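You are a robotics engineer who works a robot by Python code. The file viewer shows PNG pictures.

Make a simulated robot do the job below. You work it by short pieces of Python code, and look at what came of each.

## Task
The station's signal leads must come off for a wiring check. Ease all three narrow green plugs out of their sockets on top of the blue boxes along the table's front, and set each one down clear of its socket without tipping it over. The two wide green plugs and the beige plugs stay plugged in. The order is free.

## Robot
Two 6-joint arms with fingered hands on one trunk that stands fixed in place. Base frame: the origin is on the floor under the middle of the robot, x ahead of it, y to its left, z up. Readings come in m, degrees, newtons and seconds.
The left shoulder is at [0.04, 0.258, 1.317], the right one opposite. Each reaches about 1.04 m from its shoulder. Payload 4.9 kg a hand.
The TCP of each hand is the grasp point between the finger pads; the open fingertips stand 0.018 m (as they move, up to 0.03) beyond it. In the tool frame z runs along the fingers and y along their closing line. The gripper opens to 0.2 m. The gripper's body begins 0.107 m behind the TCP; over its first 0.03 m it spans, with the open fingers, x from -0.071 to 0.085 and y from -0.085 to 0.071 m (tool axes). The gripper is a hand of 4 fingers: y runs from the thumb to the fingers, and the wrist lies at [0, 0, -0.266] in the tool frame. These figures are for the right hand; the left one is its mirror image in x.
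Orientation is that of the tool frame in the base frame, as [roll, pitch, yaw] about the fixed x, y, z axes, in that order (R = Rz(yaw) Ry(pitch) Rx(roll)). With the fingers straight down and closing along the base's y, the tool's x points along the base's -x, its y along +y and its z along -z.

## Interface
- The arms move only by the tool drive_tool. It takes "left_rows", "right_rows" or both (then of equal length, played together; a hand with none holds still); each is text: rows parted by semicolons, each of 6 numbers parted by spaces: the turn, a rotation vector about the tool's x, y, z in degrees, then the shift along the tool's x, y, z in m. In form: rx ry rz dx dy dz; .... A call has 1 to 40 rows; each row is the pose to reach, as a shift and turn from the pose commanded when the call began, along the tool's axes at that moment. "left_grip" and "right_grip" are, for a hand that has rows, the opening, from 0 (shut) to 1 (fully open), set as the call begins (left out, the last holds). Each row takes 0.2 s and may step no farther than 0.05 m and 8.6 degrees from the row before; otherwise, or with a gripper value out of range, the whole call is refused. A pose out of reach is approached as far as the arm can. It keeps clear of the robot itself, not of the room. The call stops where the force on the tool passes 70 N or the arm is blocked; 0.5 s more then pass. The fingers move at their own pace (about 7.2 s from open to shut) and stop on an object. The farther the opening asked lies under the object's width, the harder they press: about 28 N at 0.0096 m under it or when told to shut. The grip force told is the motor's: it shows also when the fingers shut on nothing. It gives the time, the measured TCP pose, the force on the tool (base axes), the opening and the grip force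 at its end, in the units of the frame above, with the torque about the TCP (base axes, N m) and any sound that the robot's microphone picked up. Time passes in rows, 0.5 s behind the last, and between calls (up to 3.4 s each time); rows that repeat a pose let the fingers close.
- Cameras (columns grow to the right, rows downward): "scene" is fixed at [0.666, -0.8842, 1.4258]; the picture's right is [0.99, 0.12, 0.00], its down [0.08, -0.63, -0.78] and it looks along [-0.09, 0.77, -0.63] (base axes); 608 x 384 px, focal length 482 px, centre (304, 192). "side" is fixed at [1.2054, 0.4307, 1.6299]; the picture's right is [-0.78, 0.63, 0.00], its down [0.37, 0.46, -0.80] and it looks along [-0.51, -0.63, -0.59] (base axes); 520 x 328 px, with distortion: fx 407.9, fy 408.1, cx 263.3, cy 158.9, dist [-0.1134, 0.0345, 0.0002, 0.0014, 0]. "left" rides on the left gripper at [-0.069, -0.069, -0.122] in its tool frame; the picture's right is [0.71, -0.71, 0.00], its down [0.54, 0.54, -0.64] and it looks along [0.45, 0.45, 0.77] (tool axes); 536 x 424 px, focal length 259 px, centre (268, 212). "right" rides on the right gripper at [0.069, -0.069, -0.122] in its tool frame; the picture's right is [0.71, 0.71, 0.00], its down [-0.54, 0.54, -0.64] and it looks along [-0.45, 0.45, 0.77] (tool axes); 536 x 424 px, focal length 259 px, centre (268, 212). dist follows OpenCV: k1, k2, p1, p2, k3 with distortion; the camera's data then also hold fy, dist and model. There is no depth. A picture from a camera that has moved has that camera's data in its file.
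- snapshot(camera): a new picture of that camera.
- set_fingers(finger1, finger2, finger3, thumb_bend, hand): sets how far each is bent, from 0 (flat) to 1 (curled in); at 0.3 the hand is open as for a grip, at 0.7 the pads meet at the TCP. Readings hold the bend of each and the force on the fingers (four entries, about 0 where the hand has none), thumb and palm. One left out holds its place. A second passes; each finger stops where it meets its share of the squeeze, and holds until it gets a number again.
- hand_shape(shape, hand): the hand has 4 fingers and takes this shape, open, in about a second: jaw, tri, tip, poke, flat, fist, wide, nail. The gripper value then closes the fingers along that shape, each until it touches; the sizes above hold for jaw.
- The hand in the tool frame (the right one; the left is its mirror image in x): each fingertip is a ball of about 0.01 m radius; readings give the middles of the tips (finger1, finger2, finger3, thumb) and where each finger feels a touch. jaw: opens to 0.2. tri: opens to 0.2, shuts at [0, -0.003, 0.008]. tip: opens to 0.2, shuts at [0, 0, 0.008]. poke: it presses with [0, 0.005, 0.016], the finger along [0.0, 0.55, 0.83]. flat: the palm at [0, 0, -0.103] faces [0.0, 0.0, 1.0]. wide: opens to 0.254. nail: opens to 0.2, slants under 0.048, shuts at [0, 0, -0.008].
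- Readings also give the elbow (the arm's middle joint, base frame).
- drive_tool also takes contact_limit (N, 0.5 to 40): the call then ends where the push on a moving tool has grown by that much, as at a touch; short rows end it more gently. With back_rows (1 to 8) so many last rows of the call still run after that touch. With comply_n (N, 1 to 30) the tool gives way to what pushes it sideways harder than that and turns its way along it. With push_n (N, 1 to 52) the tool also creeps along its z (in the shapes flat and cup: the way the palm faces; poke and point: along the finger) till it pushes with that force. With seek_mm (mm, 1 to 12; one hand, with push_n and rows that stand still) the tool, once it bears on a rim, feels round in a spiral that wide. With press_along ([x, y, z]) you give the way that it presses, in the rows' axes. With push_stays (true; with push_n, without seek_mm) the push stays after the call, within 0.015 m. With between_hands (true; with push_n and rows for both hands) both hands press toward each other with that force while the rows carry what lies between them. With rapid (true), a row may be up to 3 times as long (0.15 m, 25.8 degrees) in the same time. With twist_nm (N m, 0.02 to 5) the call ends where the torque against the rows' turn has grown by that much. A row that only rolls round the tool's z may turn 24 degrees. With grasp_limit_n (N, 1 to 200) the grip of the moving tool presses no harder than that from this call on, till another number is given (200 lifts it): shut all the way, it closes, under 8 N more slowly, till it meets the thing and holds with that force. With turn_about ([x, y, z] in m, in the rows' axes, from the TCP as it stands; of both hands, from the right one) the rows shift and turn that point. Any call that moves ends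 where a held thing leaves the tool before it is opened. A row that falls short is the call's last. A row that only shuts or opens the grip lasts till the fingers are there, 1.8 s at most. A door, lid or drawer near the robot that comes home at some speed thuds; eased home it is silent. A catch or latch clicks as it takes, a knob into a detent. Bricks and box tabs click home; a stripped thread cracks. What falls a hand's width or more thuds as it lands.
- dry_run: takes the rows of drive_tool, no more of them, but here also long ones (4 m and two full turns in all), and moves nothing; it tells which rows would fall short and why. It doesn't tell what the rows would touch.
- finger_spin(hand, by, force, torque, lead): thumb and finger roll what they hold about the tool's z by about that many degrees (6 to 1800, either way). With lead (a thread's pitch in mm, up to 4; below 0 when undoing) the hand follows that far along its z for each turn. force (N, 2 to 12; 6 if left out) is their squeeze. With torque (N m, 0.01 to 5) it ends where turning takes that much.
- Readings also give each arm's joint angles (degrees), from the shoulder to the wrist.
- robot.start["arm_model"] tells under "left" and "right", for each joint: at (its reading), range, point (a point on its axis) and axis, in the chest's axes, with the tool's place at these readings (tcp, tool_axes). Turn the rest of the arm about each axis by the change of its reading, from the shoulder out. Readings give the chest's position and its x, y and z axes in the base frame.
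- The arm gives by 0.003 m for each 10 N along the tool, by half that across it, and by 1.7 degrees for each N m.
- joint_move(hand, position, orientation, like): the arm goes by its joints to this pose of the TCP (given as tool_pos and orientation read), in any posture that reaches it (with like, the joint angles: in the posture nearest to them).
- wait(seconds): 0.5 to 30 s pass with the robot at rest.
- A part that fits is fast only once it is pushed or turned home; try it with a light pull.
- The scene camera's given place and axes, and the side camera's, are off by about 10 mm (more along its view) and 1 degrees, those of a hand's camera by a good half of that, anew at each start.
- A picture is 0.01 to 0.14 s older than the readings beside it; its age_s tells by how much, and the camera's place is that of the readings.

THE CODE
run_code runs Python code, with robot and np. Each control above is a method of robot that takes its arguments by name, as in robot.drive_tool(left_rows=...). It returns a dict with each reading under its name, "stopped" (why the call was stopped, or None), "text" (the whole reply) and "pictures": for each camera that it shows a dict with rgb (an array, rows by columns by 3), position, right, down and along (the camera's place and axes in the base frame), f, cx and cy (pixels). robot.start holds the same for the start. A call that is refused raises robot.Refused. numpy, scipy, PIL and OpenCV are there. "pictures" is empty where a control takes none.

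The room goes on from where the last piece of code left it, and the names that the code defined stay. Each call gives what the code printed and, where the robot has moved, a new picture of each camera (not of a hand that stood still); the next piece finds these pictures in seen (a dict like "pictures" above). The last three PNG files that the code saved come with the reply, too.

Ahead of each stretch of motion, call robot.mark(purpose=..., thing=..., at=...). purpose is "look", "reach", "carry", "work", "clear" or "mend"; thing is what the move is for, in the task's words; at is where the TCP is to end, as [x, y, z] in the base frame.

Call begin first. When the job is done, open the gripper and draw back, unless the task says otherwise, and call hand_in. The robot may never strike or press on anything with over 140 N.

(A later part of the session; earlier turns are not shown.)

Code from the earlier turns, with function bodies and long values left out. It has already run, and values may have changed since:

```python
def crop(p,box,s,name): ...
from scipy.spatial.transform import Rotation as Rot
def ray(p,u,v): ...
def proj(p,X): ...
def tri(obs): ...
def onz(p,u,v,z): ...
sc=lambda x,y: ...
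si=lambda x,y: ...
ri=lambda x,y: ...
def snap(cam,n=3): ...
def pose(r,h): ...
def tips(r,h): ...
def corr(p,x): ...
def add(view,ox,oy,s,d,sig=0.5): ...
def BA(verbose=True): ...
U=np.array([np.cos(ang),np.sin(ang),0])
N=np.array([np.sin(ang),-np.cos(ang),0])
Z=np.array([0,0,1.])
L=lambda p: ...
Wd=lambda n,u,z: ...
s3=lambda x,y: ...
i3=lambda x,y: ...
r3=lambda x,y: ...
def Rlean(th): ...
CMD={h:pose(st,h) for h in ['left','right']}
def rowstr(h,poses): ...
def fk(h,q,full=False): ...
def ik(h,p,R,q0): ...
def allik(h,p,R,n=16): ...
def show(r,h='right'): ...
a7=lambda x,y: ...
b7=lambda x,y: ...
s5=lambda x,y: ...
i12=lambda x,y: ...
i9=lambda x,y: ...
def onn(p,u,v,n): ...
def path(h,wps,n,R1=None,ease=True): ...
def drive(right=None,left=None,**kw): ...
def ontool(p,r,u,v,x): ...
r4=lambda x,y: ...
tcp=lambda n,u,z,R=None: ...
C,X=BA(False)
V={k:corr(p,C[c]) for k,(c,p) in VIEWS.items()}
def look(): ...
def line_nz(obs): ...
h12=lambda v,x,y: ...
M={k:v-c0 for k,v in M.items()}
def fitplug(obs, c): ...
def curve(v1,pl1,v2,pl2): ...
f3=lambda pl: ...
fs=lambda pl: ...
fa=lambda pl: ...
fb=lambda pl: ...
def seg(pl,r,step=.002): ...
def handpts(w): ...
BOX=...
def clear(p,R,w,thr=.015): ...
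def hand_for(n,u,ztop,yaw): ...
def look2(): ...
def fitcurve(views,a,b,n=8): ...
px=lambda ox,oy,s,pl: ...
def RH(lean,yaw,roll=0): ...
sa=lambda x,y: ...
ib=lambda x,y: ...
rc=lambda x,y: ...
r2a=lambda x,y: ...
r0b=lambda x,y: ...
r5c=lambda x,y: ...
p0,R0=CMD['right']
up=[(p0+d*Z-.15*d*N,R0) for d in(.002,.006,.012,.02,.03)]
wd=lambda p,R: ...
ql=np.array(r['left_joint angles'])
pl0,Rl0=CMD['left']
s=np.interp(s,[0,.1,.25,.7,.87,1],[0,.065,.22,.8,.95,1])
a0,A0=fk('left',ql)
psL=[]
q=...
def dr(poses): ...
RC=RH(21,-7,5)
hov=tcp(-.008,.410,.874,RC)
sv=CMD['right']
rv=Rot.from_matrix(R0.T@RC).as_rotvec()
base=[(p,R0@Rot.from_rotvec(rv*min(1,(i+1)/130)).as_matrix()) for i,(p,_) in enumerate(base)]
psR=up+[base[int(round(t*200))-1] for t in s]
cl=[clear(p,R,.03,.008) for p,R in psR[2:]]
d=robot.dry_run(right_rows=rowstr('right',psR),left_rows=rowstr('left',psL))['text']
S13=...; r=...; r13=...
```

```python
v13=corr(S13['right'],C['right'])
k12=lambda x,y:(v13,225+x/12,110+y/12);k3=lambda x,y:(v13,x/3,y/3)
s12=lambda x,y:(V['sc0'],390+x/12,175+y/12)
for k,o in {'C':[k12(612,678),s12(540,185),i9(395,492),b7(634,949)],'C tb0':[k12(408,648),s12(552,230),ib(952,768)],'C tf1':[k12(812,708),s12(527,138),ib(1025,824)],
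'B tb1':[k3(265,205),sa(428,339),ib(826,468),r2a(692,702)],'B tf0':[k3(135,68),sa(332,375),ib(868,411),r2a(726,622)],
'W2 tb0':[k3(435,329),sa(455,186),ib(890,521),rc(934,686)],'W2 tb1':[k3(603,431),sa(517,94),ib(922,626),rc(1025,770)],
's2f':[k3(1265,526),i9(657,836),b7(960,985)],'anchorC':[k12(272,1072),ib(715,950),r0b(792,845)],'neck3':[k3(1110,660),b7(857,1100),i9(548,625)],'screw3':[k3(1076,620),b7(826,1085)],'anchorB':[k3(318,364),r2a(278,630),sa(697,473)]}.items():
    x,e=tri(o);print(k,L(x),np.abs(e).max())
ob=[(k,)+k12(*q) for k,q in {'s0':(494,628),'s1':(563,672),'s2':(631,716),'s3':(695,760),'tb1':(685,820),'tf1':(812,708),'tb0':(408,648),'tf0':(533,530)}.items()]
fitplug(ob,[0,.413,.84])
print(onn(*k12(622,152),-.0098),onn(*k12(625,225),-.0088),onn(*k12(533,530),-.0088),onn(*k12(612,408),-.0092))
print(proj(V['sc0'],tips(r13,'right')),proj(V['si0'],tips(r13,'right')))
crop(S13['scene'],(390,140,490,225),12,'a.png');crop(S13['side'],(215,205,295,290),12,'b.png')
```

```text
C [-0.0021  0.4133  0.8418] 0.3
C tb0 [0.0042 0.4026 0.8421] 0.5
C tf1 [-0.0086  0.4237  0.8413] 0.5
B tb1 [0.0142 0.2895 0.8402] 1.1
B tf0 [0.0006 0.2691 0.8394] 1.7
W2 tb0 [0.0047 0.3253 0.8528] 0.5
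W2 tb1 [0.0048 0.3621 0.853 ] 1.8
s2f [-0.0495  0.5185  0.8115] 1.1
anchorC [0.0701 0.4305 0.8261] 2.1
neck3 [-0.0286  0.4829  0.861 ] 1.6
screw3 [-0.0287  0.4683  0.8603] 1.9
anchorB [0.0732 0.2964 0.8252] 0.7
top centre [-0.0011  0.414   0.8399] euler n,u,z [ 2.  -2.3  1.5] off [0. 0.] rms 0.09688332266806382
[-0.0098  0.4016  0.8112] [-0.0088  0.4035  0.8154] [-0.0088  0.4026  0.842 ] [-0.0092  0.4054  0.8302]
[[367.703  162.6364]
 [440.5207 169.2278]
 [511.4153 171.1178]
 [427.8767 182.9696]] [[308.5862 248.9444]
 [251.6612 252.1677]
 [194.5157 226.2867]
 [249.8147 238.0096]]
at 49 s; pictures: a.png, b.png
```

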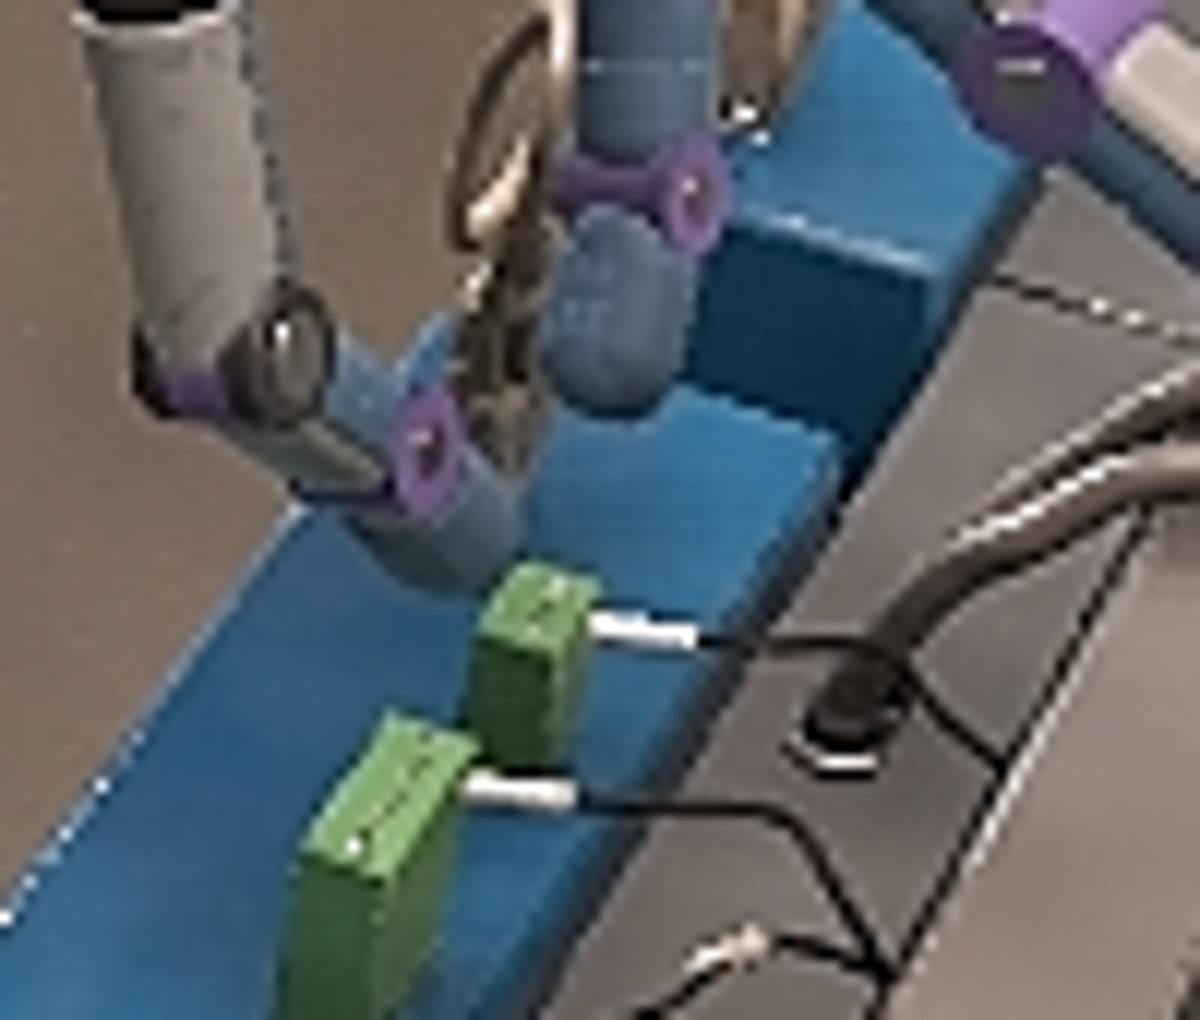

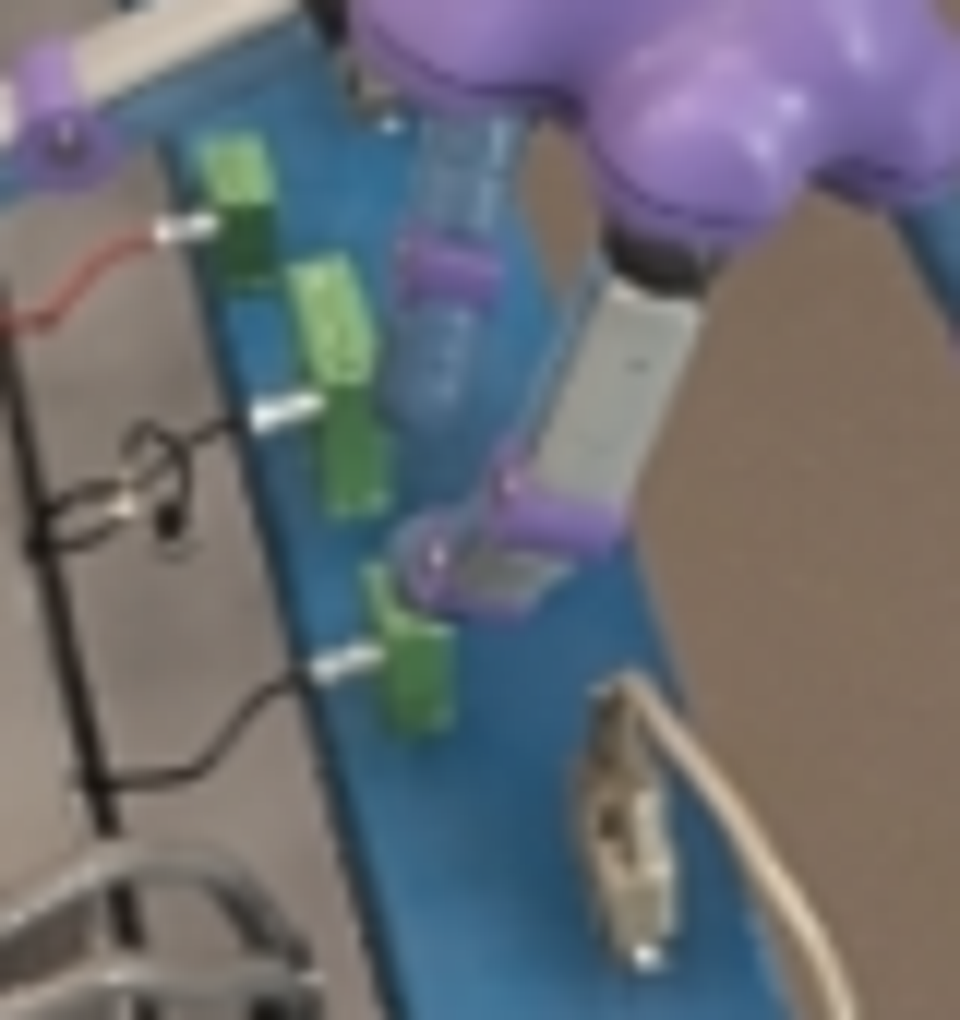

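```python
BOX['beige3']=((-.039,.465,.8),(-.021,.5,.861))
tp=tcp(-.002,.4130,.8345,RC)
ps=path('right',[tcp(-.003,.4128,.853,RC),tp],10,RC)
print([clear(p,R,.029,.004) for p,R in ps])
robot.mark(purpose='reach',thing='far narrow green plug',at=tp.tolist())
r=drive(ps,contact_limit=3)
S14=look2();r14=r
```

```text
[{}, {}, {}, {}, {}, {}, {'th-W2': 3.8}, {'th-W2': 1.2}, {'th-W2': -0.1}, {'th-W2': -0.5}]
t 51.3 stop None L [-0.0036  0.413   0.8417] rot [-2.5 -9.4  8.1] F(n,u,z) [-0.1 -0.3  0.3] w 0.0281 gf 0.1 [0.1, 0.0, 0.0, 0.0, 0.1, 0.0]
   tips [[0.0025, 0.4382, 0.8362], [-0.0036, 0.3896, 0.8326]] q [46.9, -15.0, 0.0, 46.0, 5.2, -89.7, -18.9] []
scene crop origin 393 154 x12
at 51 s; pictures: scene, right, side, a.png, c.png, b.png
```

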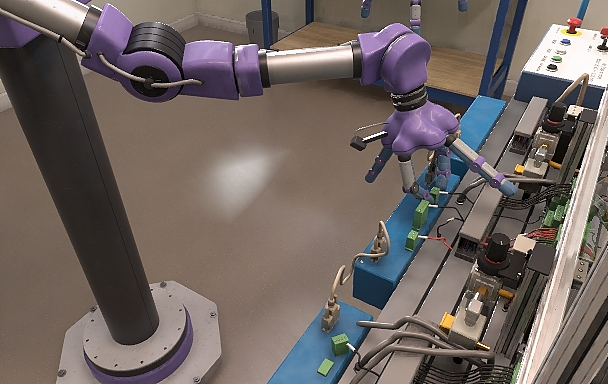

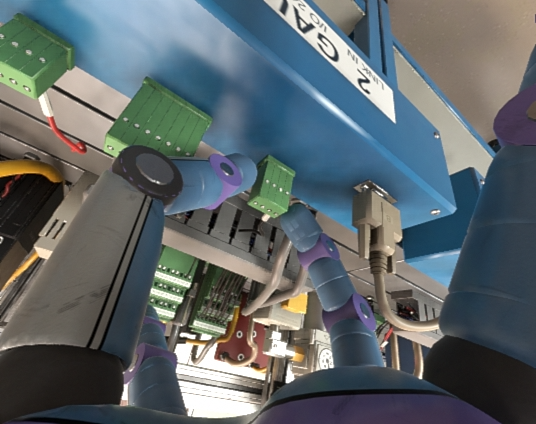

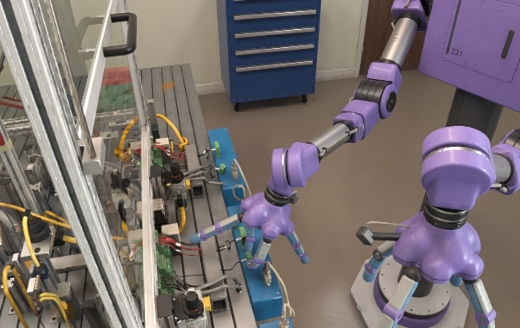

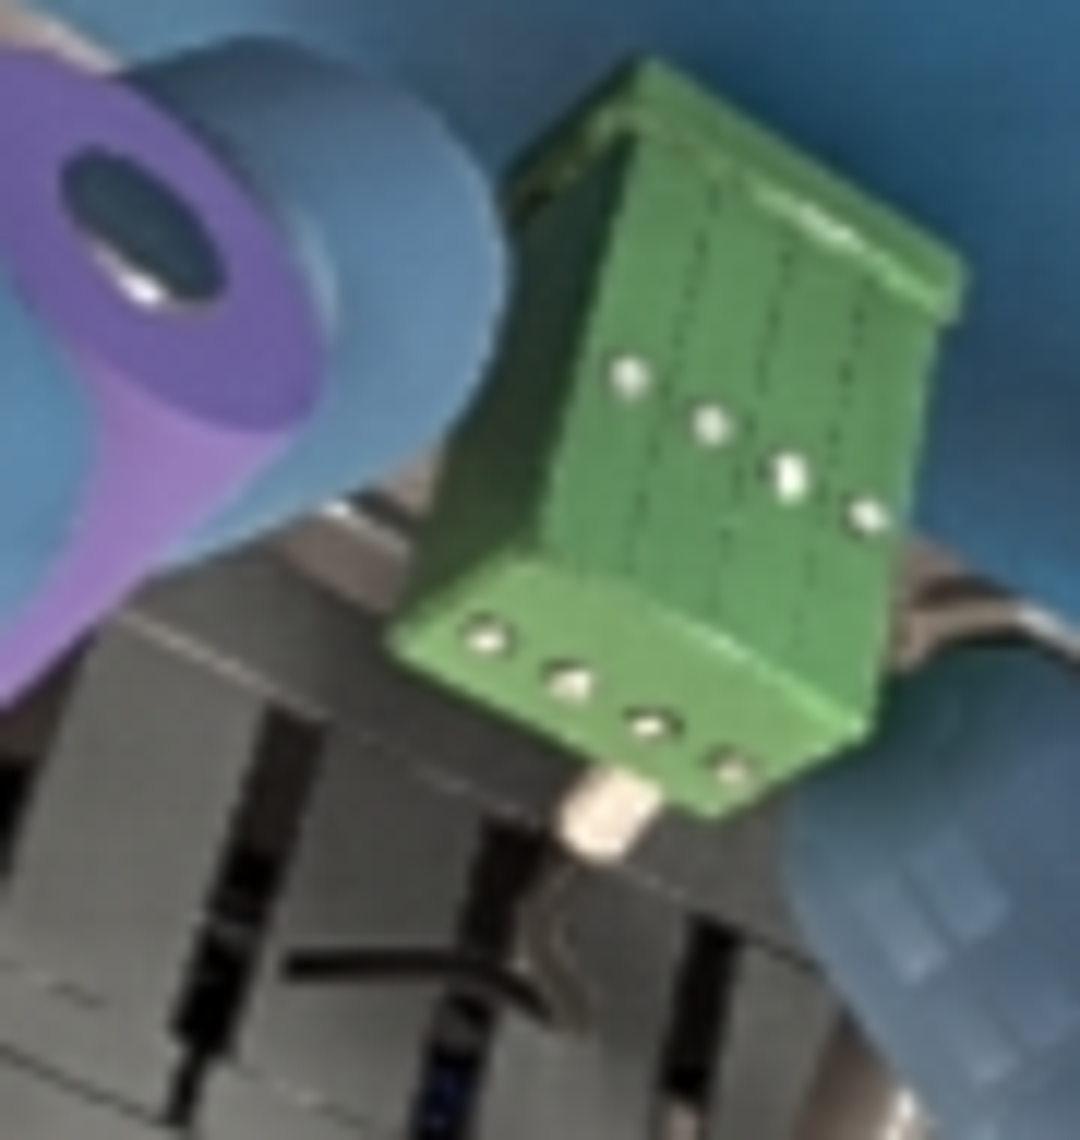

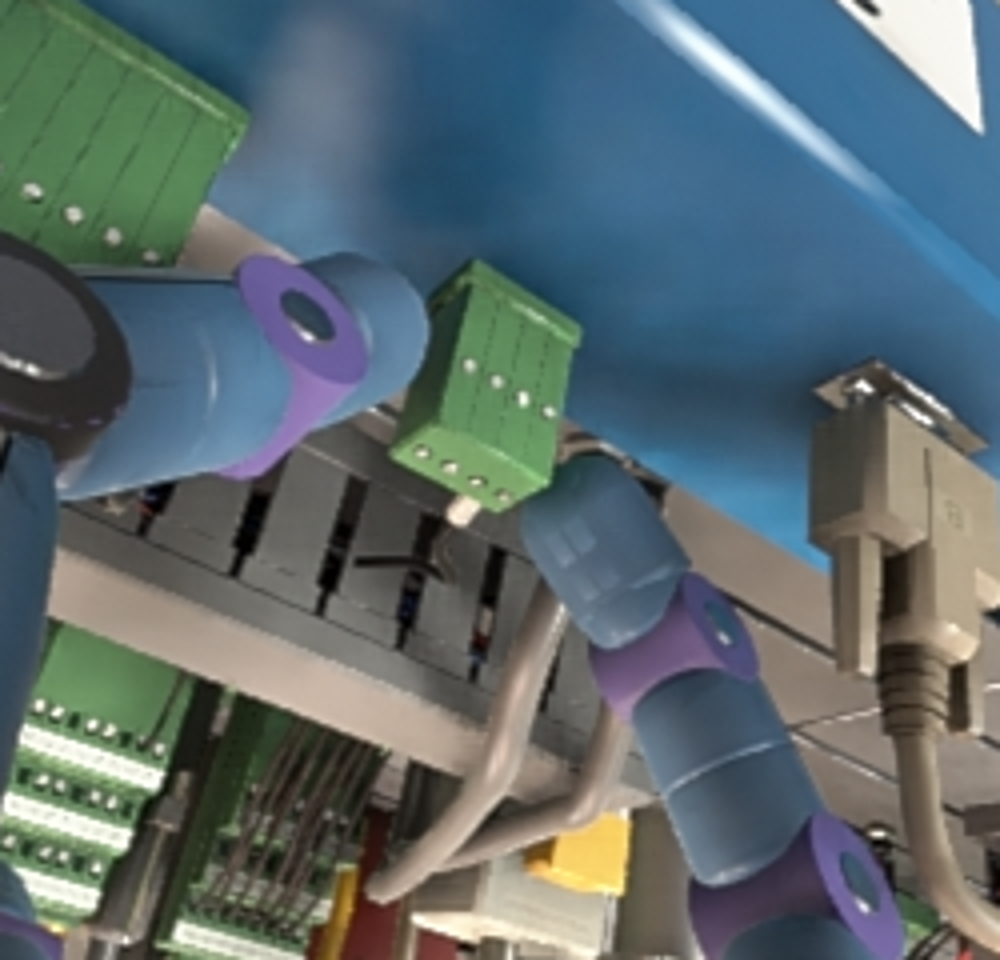

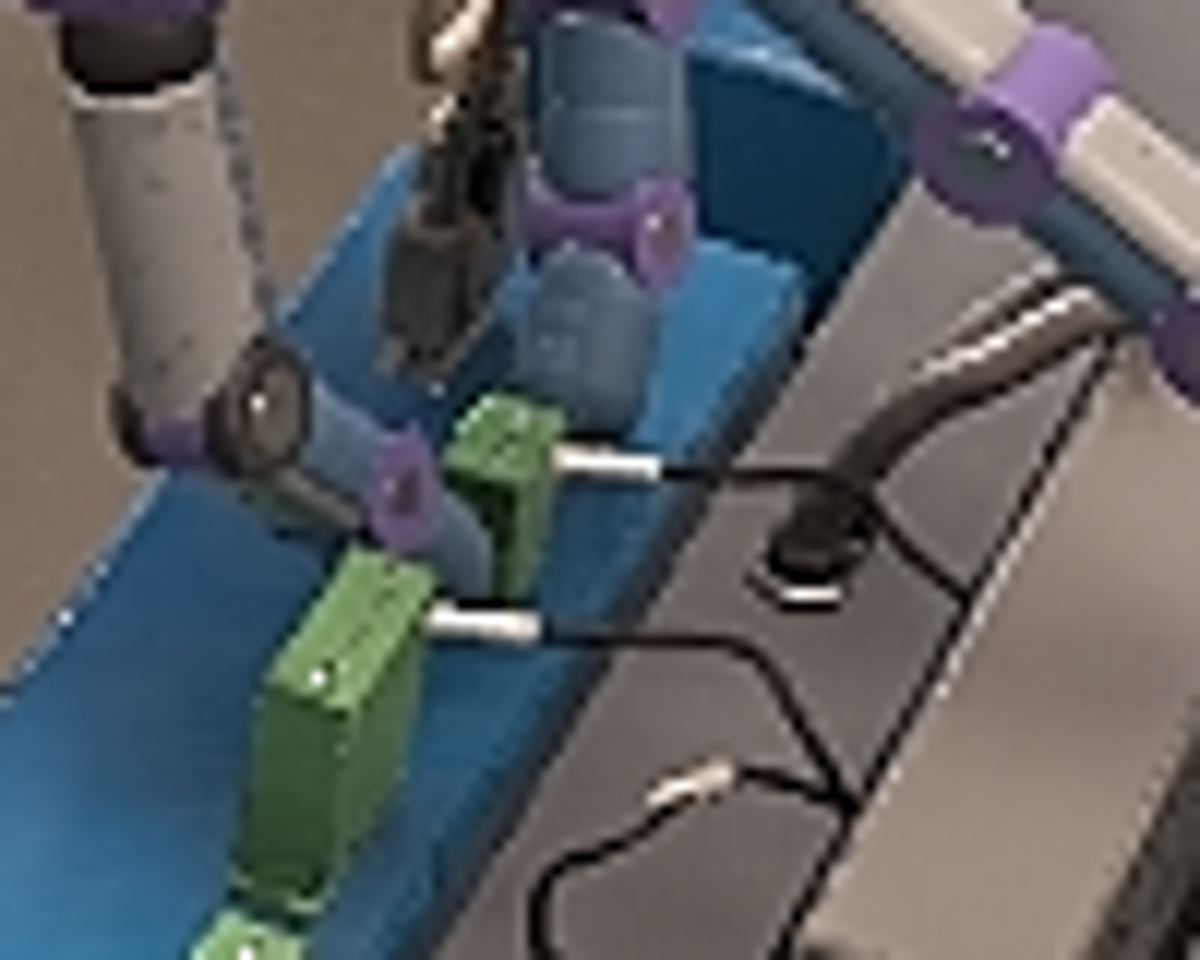

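```python
tp=CMD['right'][0]-.0018*N-.0005*U-.001*Z
robot.mark(purpose='reach',thing='far narrow green plug',at=tp.tolist())
r=drive([(tp,RC)],right_grip=.125,grasp_limit_n=28)
r=robot.set_fingers(finger1=0,finger2=.76,finger3=0,thumb_bend=.76,hand='right');show(r);print(r['right_bend'],r['right_shape'])
S15=look2();r15=r
```

```text
t 52.0 stop None L [-0.0049  0.4126  0.8404] rot [-2.6 -9.3  8.1] F(n,u,z) [-0.7  1.2 -0.9] w 0.0262 gf 0.1 [0.0, 0.9, 0.0, 0.1, 0.4, 0.0]
   tips [[-0.0001, 0.4327, 0.8361], [-0.0048, 0.3929, 0.8321]] q [46.6, -15.0, 0.0, 46.3, 5.1, -89.7, -19.0] ['right_touch: [-, [-0.0016, 0.0114, 0.0059], -, [0.001, -0.0109, 0.0074]]']
t 53.0 stop None L [-0.0046  0.4086  0.8409] rot [-2.2 -9.2  8.1] F(n,u,z) [-3.4 -7.6  3.7] w 0.1319 gf 12.6 [0.0, 9.3, 0.0, 0.0, 16.6, 0.1]
   tips [[0.0013, 0.4311, 0.8331], [-0.0028, 0.3957, 0.8298]] q [46.4, -14.9, 0.0, 46.8, 5.1, -90.4, -18.9] ['left_mean force: [0.05, 0.15, 0.08]', 'right_mean force: [-3.54, -3.1, 2.03]', 'right_touch: [-, [-0.0008, 0.0148, 0.0087], -, [0.0008, -0.0076, 0.0104]]']
[0.0, 0.65, 0.0, 0.7] fingers
scene crop origin 392 155 x12
at 53 s; pictures: scene, right, side, a.png, c.png, b.png
```

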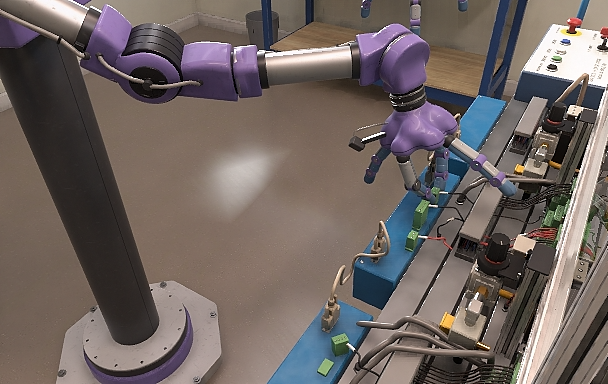

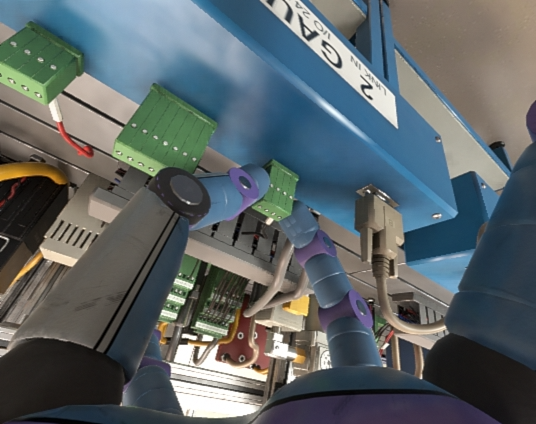

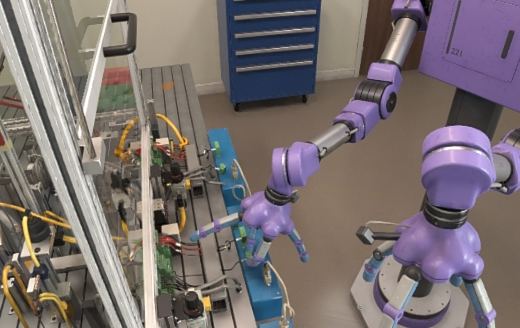

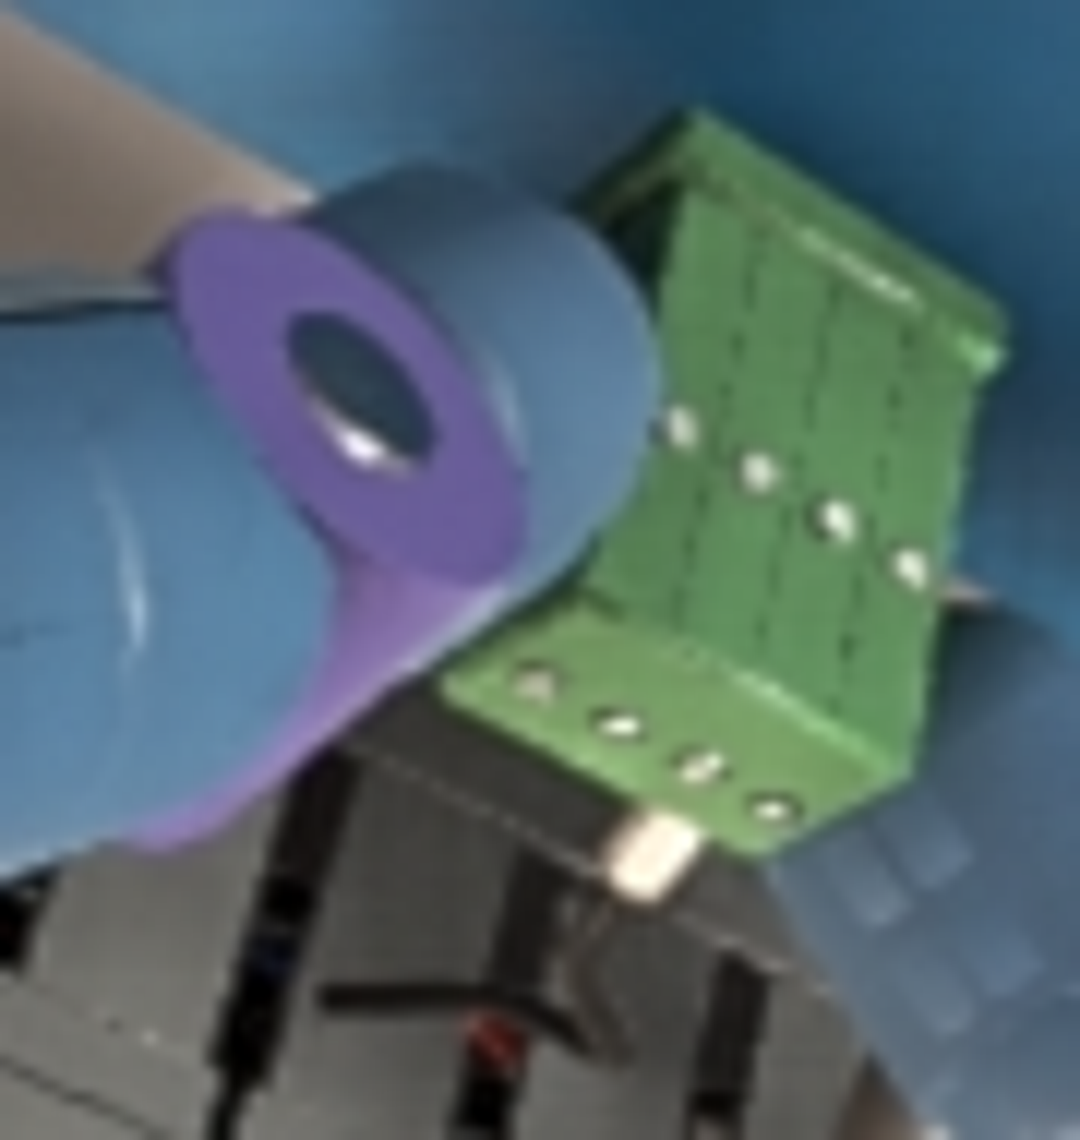

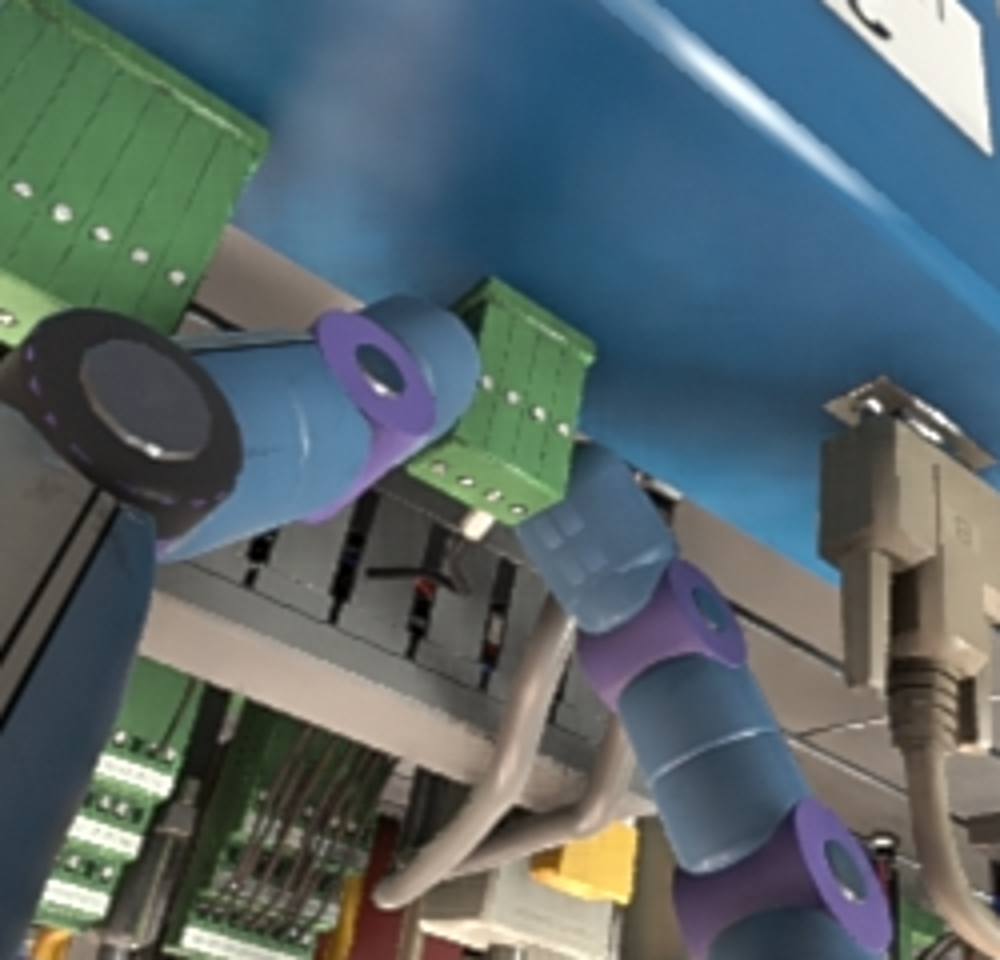

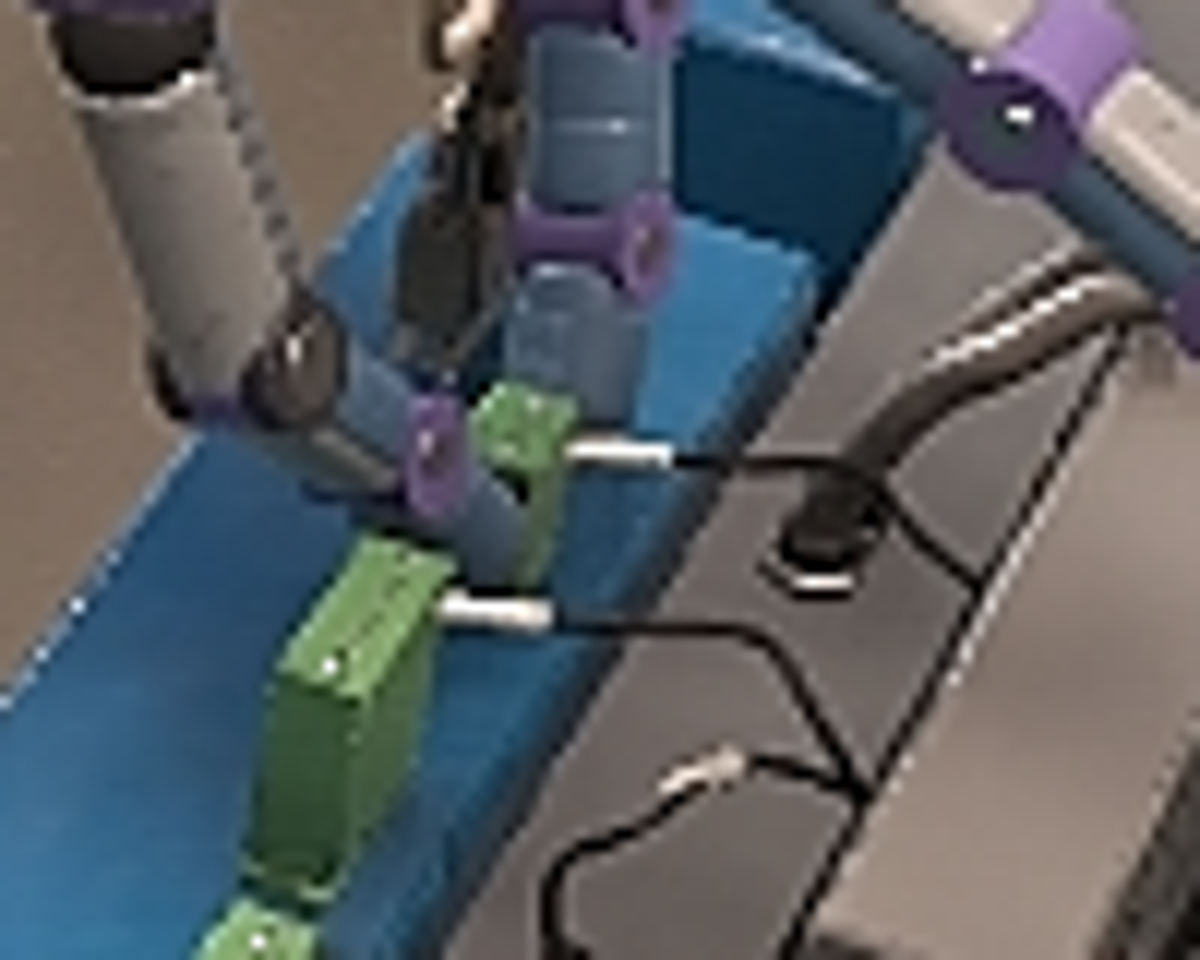

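```python
gC=pose(r15,'right')[0]
print(L(CMD['right'][0]),L(gC))
tp=CMD['right'][0]-.0015*N-.005*U+.002*Z
robot.mark(purpose='work',thing='far narrow green plug',at=(tp+.012*Z).tolist())
r=drive(path('right',[tp],3,ease=False));print(r['right_bend'],r['right_shape'])
```

```text
[-0.0067  0.4122  0.8409] [-0.0046  0.4086  0.8409]
t 53.9 stop None L [-0.0062  0.4072  0.8408] rot [-2.6 -9.5  8.1] F(n,u,z) [ 3.9  0.7 -1.2] w 0.1267 gf 11.2 [0.0, 11.9, 0.0, 0.1, 11.0, 0.0]
   tips [[0.0007, 0.4294, 0.8335], [-0.0049, 0.3957, 0.8315]] q [45.3, -14.8, 0.0, 48.8, 5.6, -90.8, -19.3] ['right_touch: [-, [-0.0014, 0.0168, 0.0101], -, [0.001, -0.0053, 0.009]]']
[0.03, 0.64, 0.0, 0.7] fingers
at 54 s; pictures: scene, right, side
```

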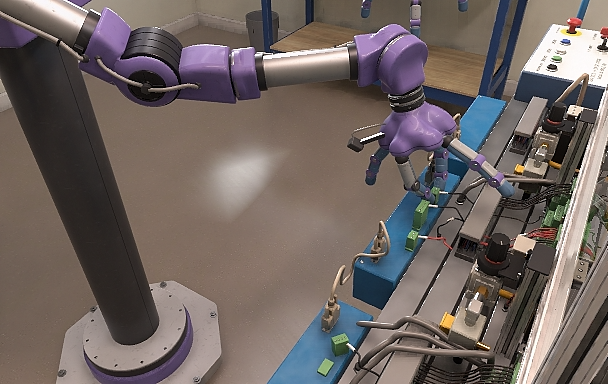

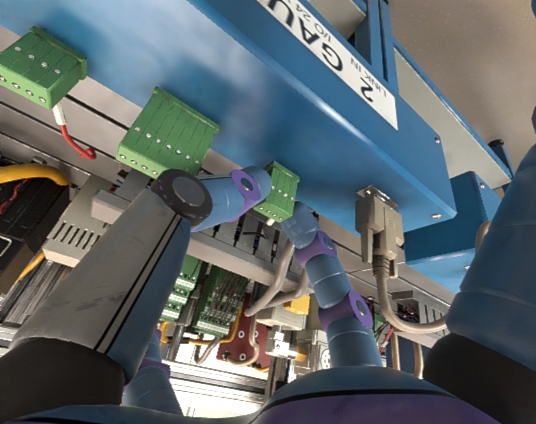

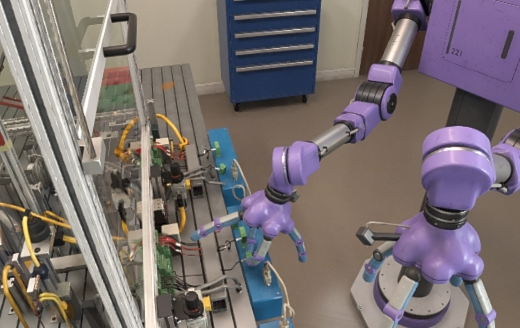

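```python
p0=CMD['right'][0]+.002*N
r=drive([(p0+.001*i*Z,RC) for i in range(1,13)]);print(r['right_bend'])
S16=look2();r16=r
```

```text
t 56.4 stop None L [-0.0057  0.4079  0.8537] rot [-2.6 -9.3  8.1] F(n,u,z) [-0.1  0.3 -0.3] w 0.1258 gf 12.0 [0.0, 11.7, 0.0, 0.0, 11.6, 0.0]
   tips [[0.0016, 0.4326, 0.8452], [-0.0038, 0.3982, 0.8455]] q [45.6, -15.0, 0.0, 49.8, 6.5, -92.8, -18.9] ['right_touch: [-, [-0.001, 0.0178, 0.0104], -, [0.0007, -0.0036, 0.0086]]', 'heard: pop']
[0.1, 0.63, 0.1, 0.7]
scene crop origin 392 150 x12
at 57 s; pictures: scene, right, side, a.png, c.png, b.png
```

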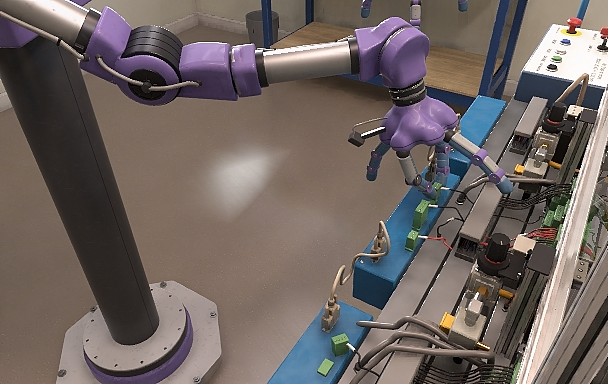

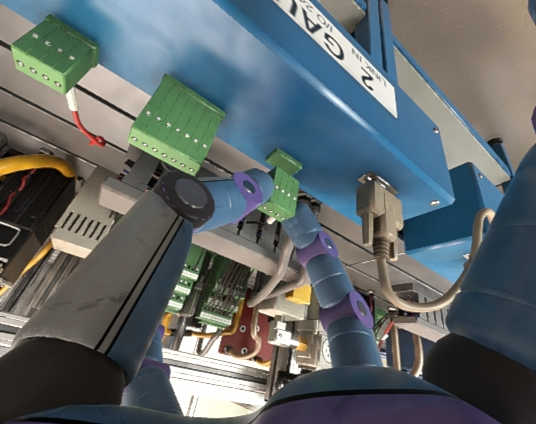

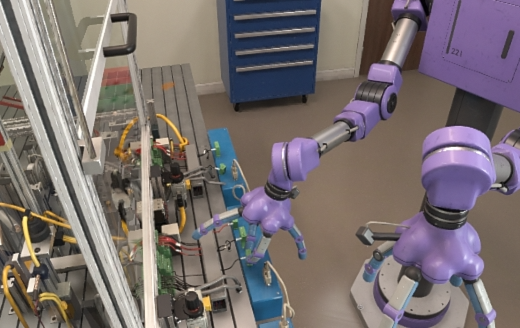

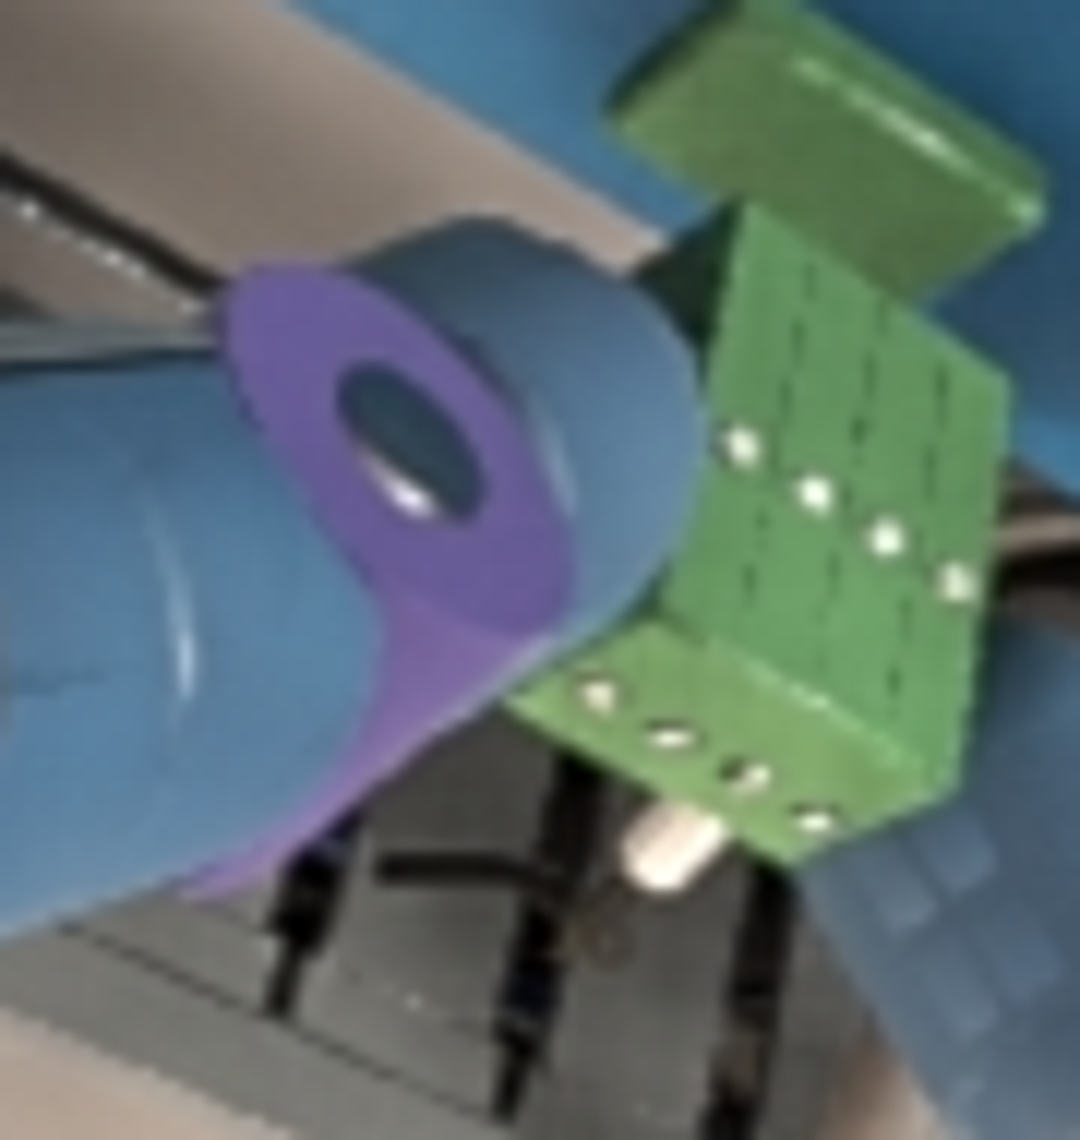

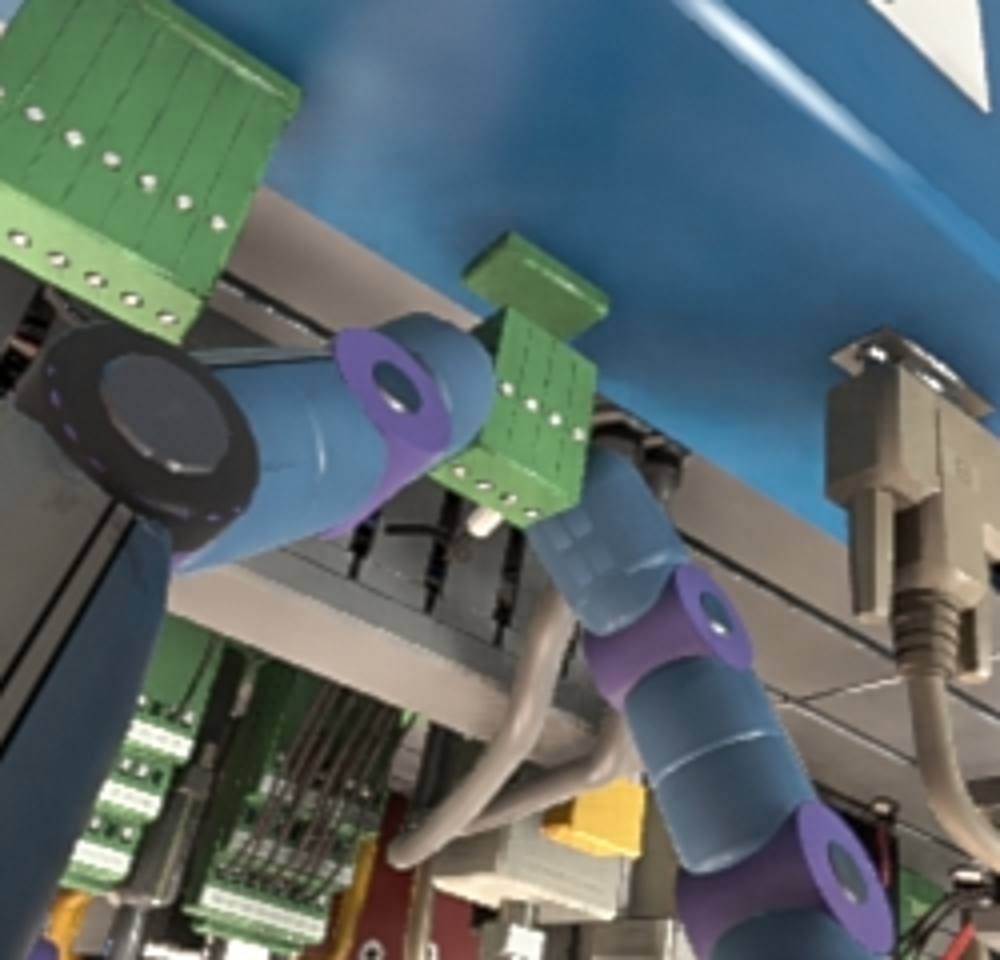

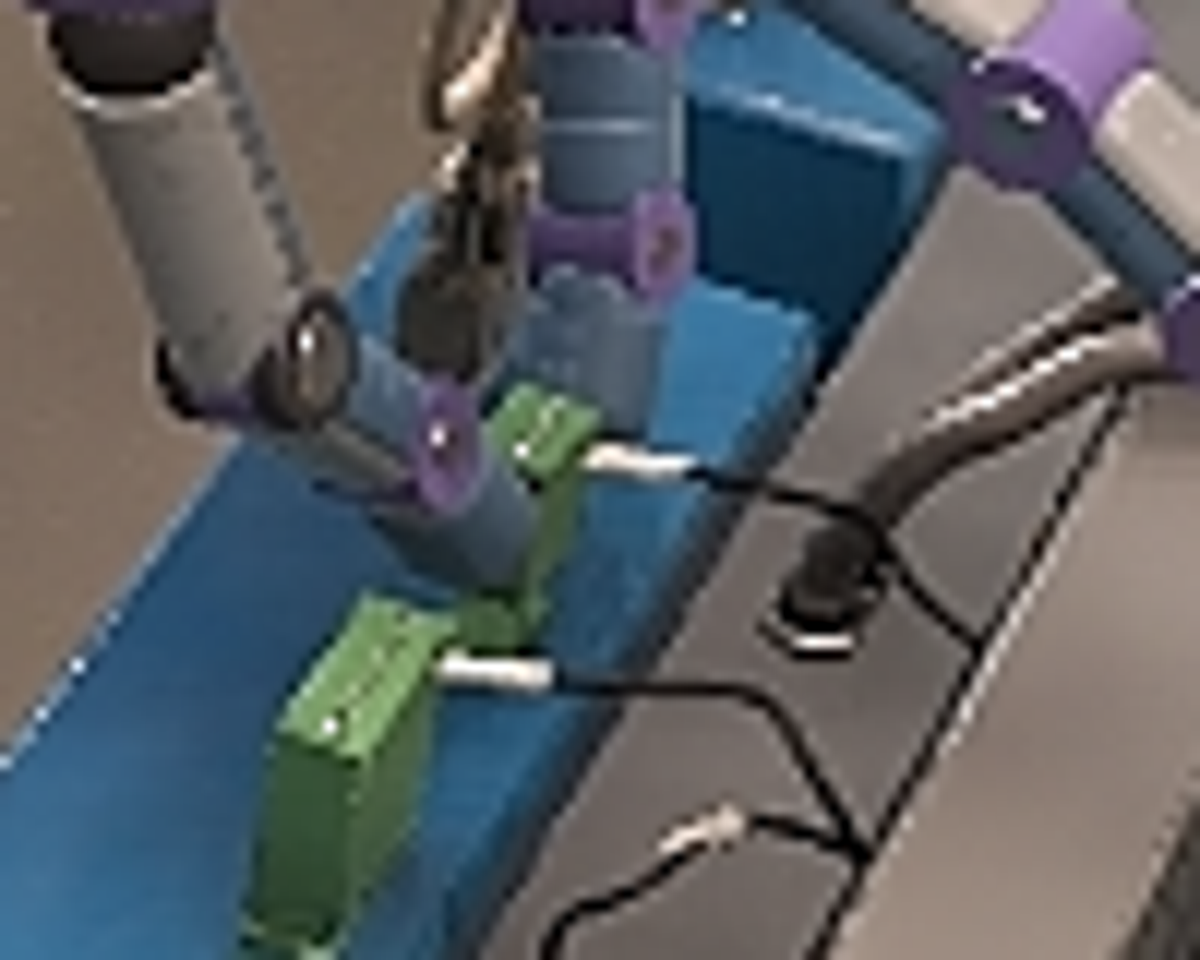

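```python
MA=dict(M)
v14=corr(S14['right'],C['right']);v16=corr(S16['right'],C['right'])
def mkmodel(v,top,front,ztop):
    m={k:L(onz(*h12(v,*q),ztop)) for k,q in top.items()}
    c=np.mean([m[k] for k in('s0','s1','s2','s3')],0)-[.002,0,0]
    for k,q in front.items():m[k]=onn(*h12(v,*q),c[0]-.0072)
    print('centre',c,{k:(a-c).round(4).tolist() for k,a in m.items()})
    return {k:a-c for k,a in m.items()}
MC=mkmodel(v14,{'s0':(487,637),'s1':(570,682),'s2':(650,723),'s3':(733,769),'tb0':(380,645),'tb1':(712,823),'tf1':(878,722),'tf0':(532,538)},{'f0':(630,377),'f1':(711,424),'f2':(790,474),'f3':(869,516),'b0':(642,132),'b1':(938,320)},.8418)
M=MC
ob=[(k,)+h12(v16,*q) for k,q in {'s0':(599,693),'s1':(671,735),'s2':(747,776),'s3':(816,819),'f0':(741,445),'f1':(815,492),'f2':(885,538),'f3':(955,582),'b0':(748,198),'b1':(1012,382),'tb1':(795,868),'tf1':(958,782),'tb0':(497,700)}.items()]
pp,Rp=fitplug(ob,[0,.415,.855])
ph,Rh=pose(r16,'right');GR=(Rh.T@(pp-ph),Rh.T@Rp)
for yaw in[-5,-10,-15]:
  for u in[.449,.453]:
    p,R=hand_for(.001,u,.8375,yaw);fe=L(p+R@(GR[0]+GR[1]@[.0218,.0112,-.0057]))
    print(yaw,u,wd(p,R).round(4),np.linalg.norm(fe-[.070,.431,.826]).round(4),clear(p+.006*R[:,1],R,.03,.012))
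```

```text
centre [-0.0033  0.4124  0.8418] {'s0': [0.002, -0.0077, 0.0], 's1': [0.0021, -0.0026, 0.0], 's2': [0.0019, 0.0024, 0.0], 's3': [0.002, 0.0078, 0.0], 'tb0': [0.0071, -0.011, 0.0], 'tb1': [0.0074, 0.0104, 0.0], 'tf1': [-0.0076, 0.0099, 0.0], 'tf0': [-0.007, -0.0108, 0.0], 'f0': [-0.0072, -0.0078, -0.0115], 'f1': [-0.0072, -0.0028, -0.0116], 'f2': [-0.0072, 0.0023, -0.0114], 'f3': [-0.0072, 0.0074, -0.0117], 'b0': [-0.0072, -0.0105, -0.0263], 'b1': [-0.0072, 0.0095, -0.0262]}
top centre [-0.0017  0.4158  0.8532] euler n,u,z [-1.4  0.4 -3.8] off [0. 0.] rms 0.17819792217765493
-5 0.449 0.7501 0.054 {'f2-beige3': 4.2, 'f2-cab3': 4.2, 'th-box2': 6.6, 'far-duct2': 11.5}
-5 0.453 0.7526 0.0562 {'f2-beige3': 4.2, 'f2-cab3': 6.1, 'th-box2': 6.6, 'far-duct2': 11.5}
-10 0.449 0.7549 0.0524 {'f2-beige3': 7.8, 'f2-cab3': 8.6, 'th-box2': 6.6, 'far-duct2': 11.5}
-10 0.453 0.7574 0.0545 {'f2-beige3': 7.8, 'f2-cab3': 10.4, 'th-box2': 6.6, 'far-duct2': 11.5}
-15 0.449 0.7603 0.051 {'f2-beige3': 11.3, 'th-box2': 6.6, 'far-duct2': 11.5}
-15 0.453 0.7629 0.0529 {'f2-beige3': 11.3, 'th-box2': 6.6, 'far-duct2': 11.5}
at 57 s; pictures: none, as the robot has not moved
```

```python
off=CMD['right'][0]-ph;dR=Rh.T@CMD['right'][1];print(off)
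p,R=hand_for(-.0005,.451,.837,-14);R=R@dR;p=p+off*[1,1,0]+.0002*Z
ps=path('right',[hand_for(.0005,.434,.850,-9)[0]+off,p+.005*Z],10,R)+[(p+dz*Z,R) for dz in(.0035,.002,.001,0)]
print([clear(a+.006*A[:,1],A,.02,.004) for a,A in ps])
d=robot.dry_run(right_rows=rowstr('right',ps))['text'];print(d[:100])
if 'every row' in d:
    robot.mark(purpose='carry',thing='far narrow green plug',at=p.tolist())
    r=drive(ps);print(r['right_bend'])
    S17=look2();r17=r
```

```text
[-0.0007 -0.0004  0.0012]
[{}, {}, {}, {}, {}, {}, {}, {}, {}, {}, {}, {}, {}, {}]
every row is in reach
right fingertips at the last pose, as now bent (base frame): [[0.725, 0.003, 0
t 59.6 stop None L [-0.0068  0.4442  0.8373] rot [ -1.1 -10.1  18.1] F(n,u,z) [ 0.5 -0.3  0.8] w 0.1258 gf 11.8 [0.0, 11.6, 0.0, 0.0, 12.4, 0.0]
   tips [[0.0061, 0.4679, 0.8307], [-0.0064, 0.4345, 0.8289]] q [54.0, -17.1, 0.0, 32.1, -0.8, -84.1, -5.0] ['right_touch: [-, [-0.0011, 0.0178, 0.0117], -, [0.0001, -0.0021, 0.0088]]']
[0.1, 0.63, 0.1, 0.7]
scene crop origin 397 148 x12
at 60 s; pictures: scene, right, side, a.png, c.png, b.png
```

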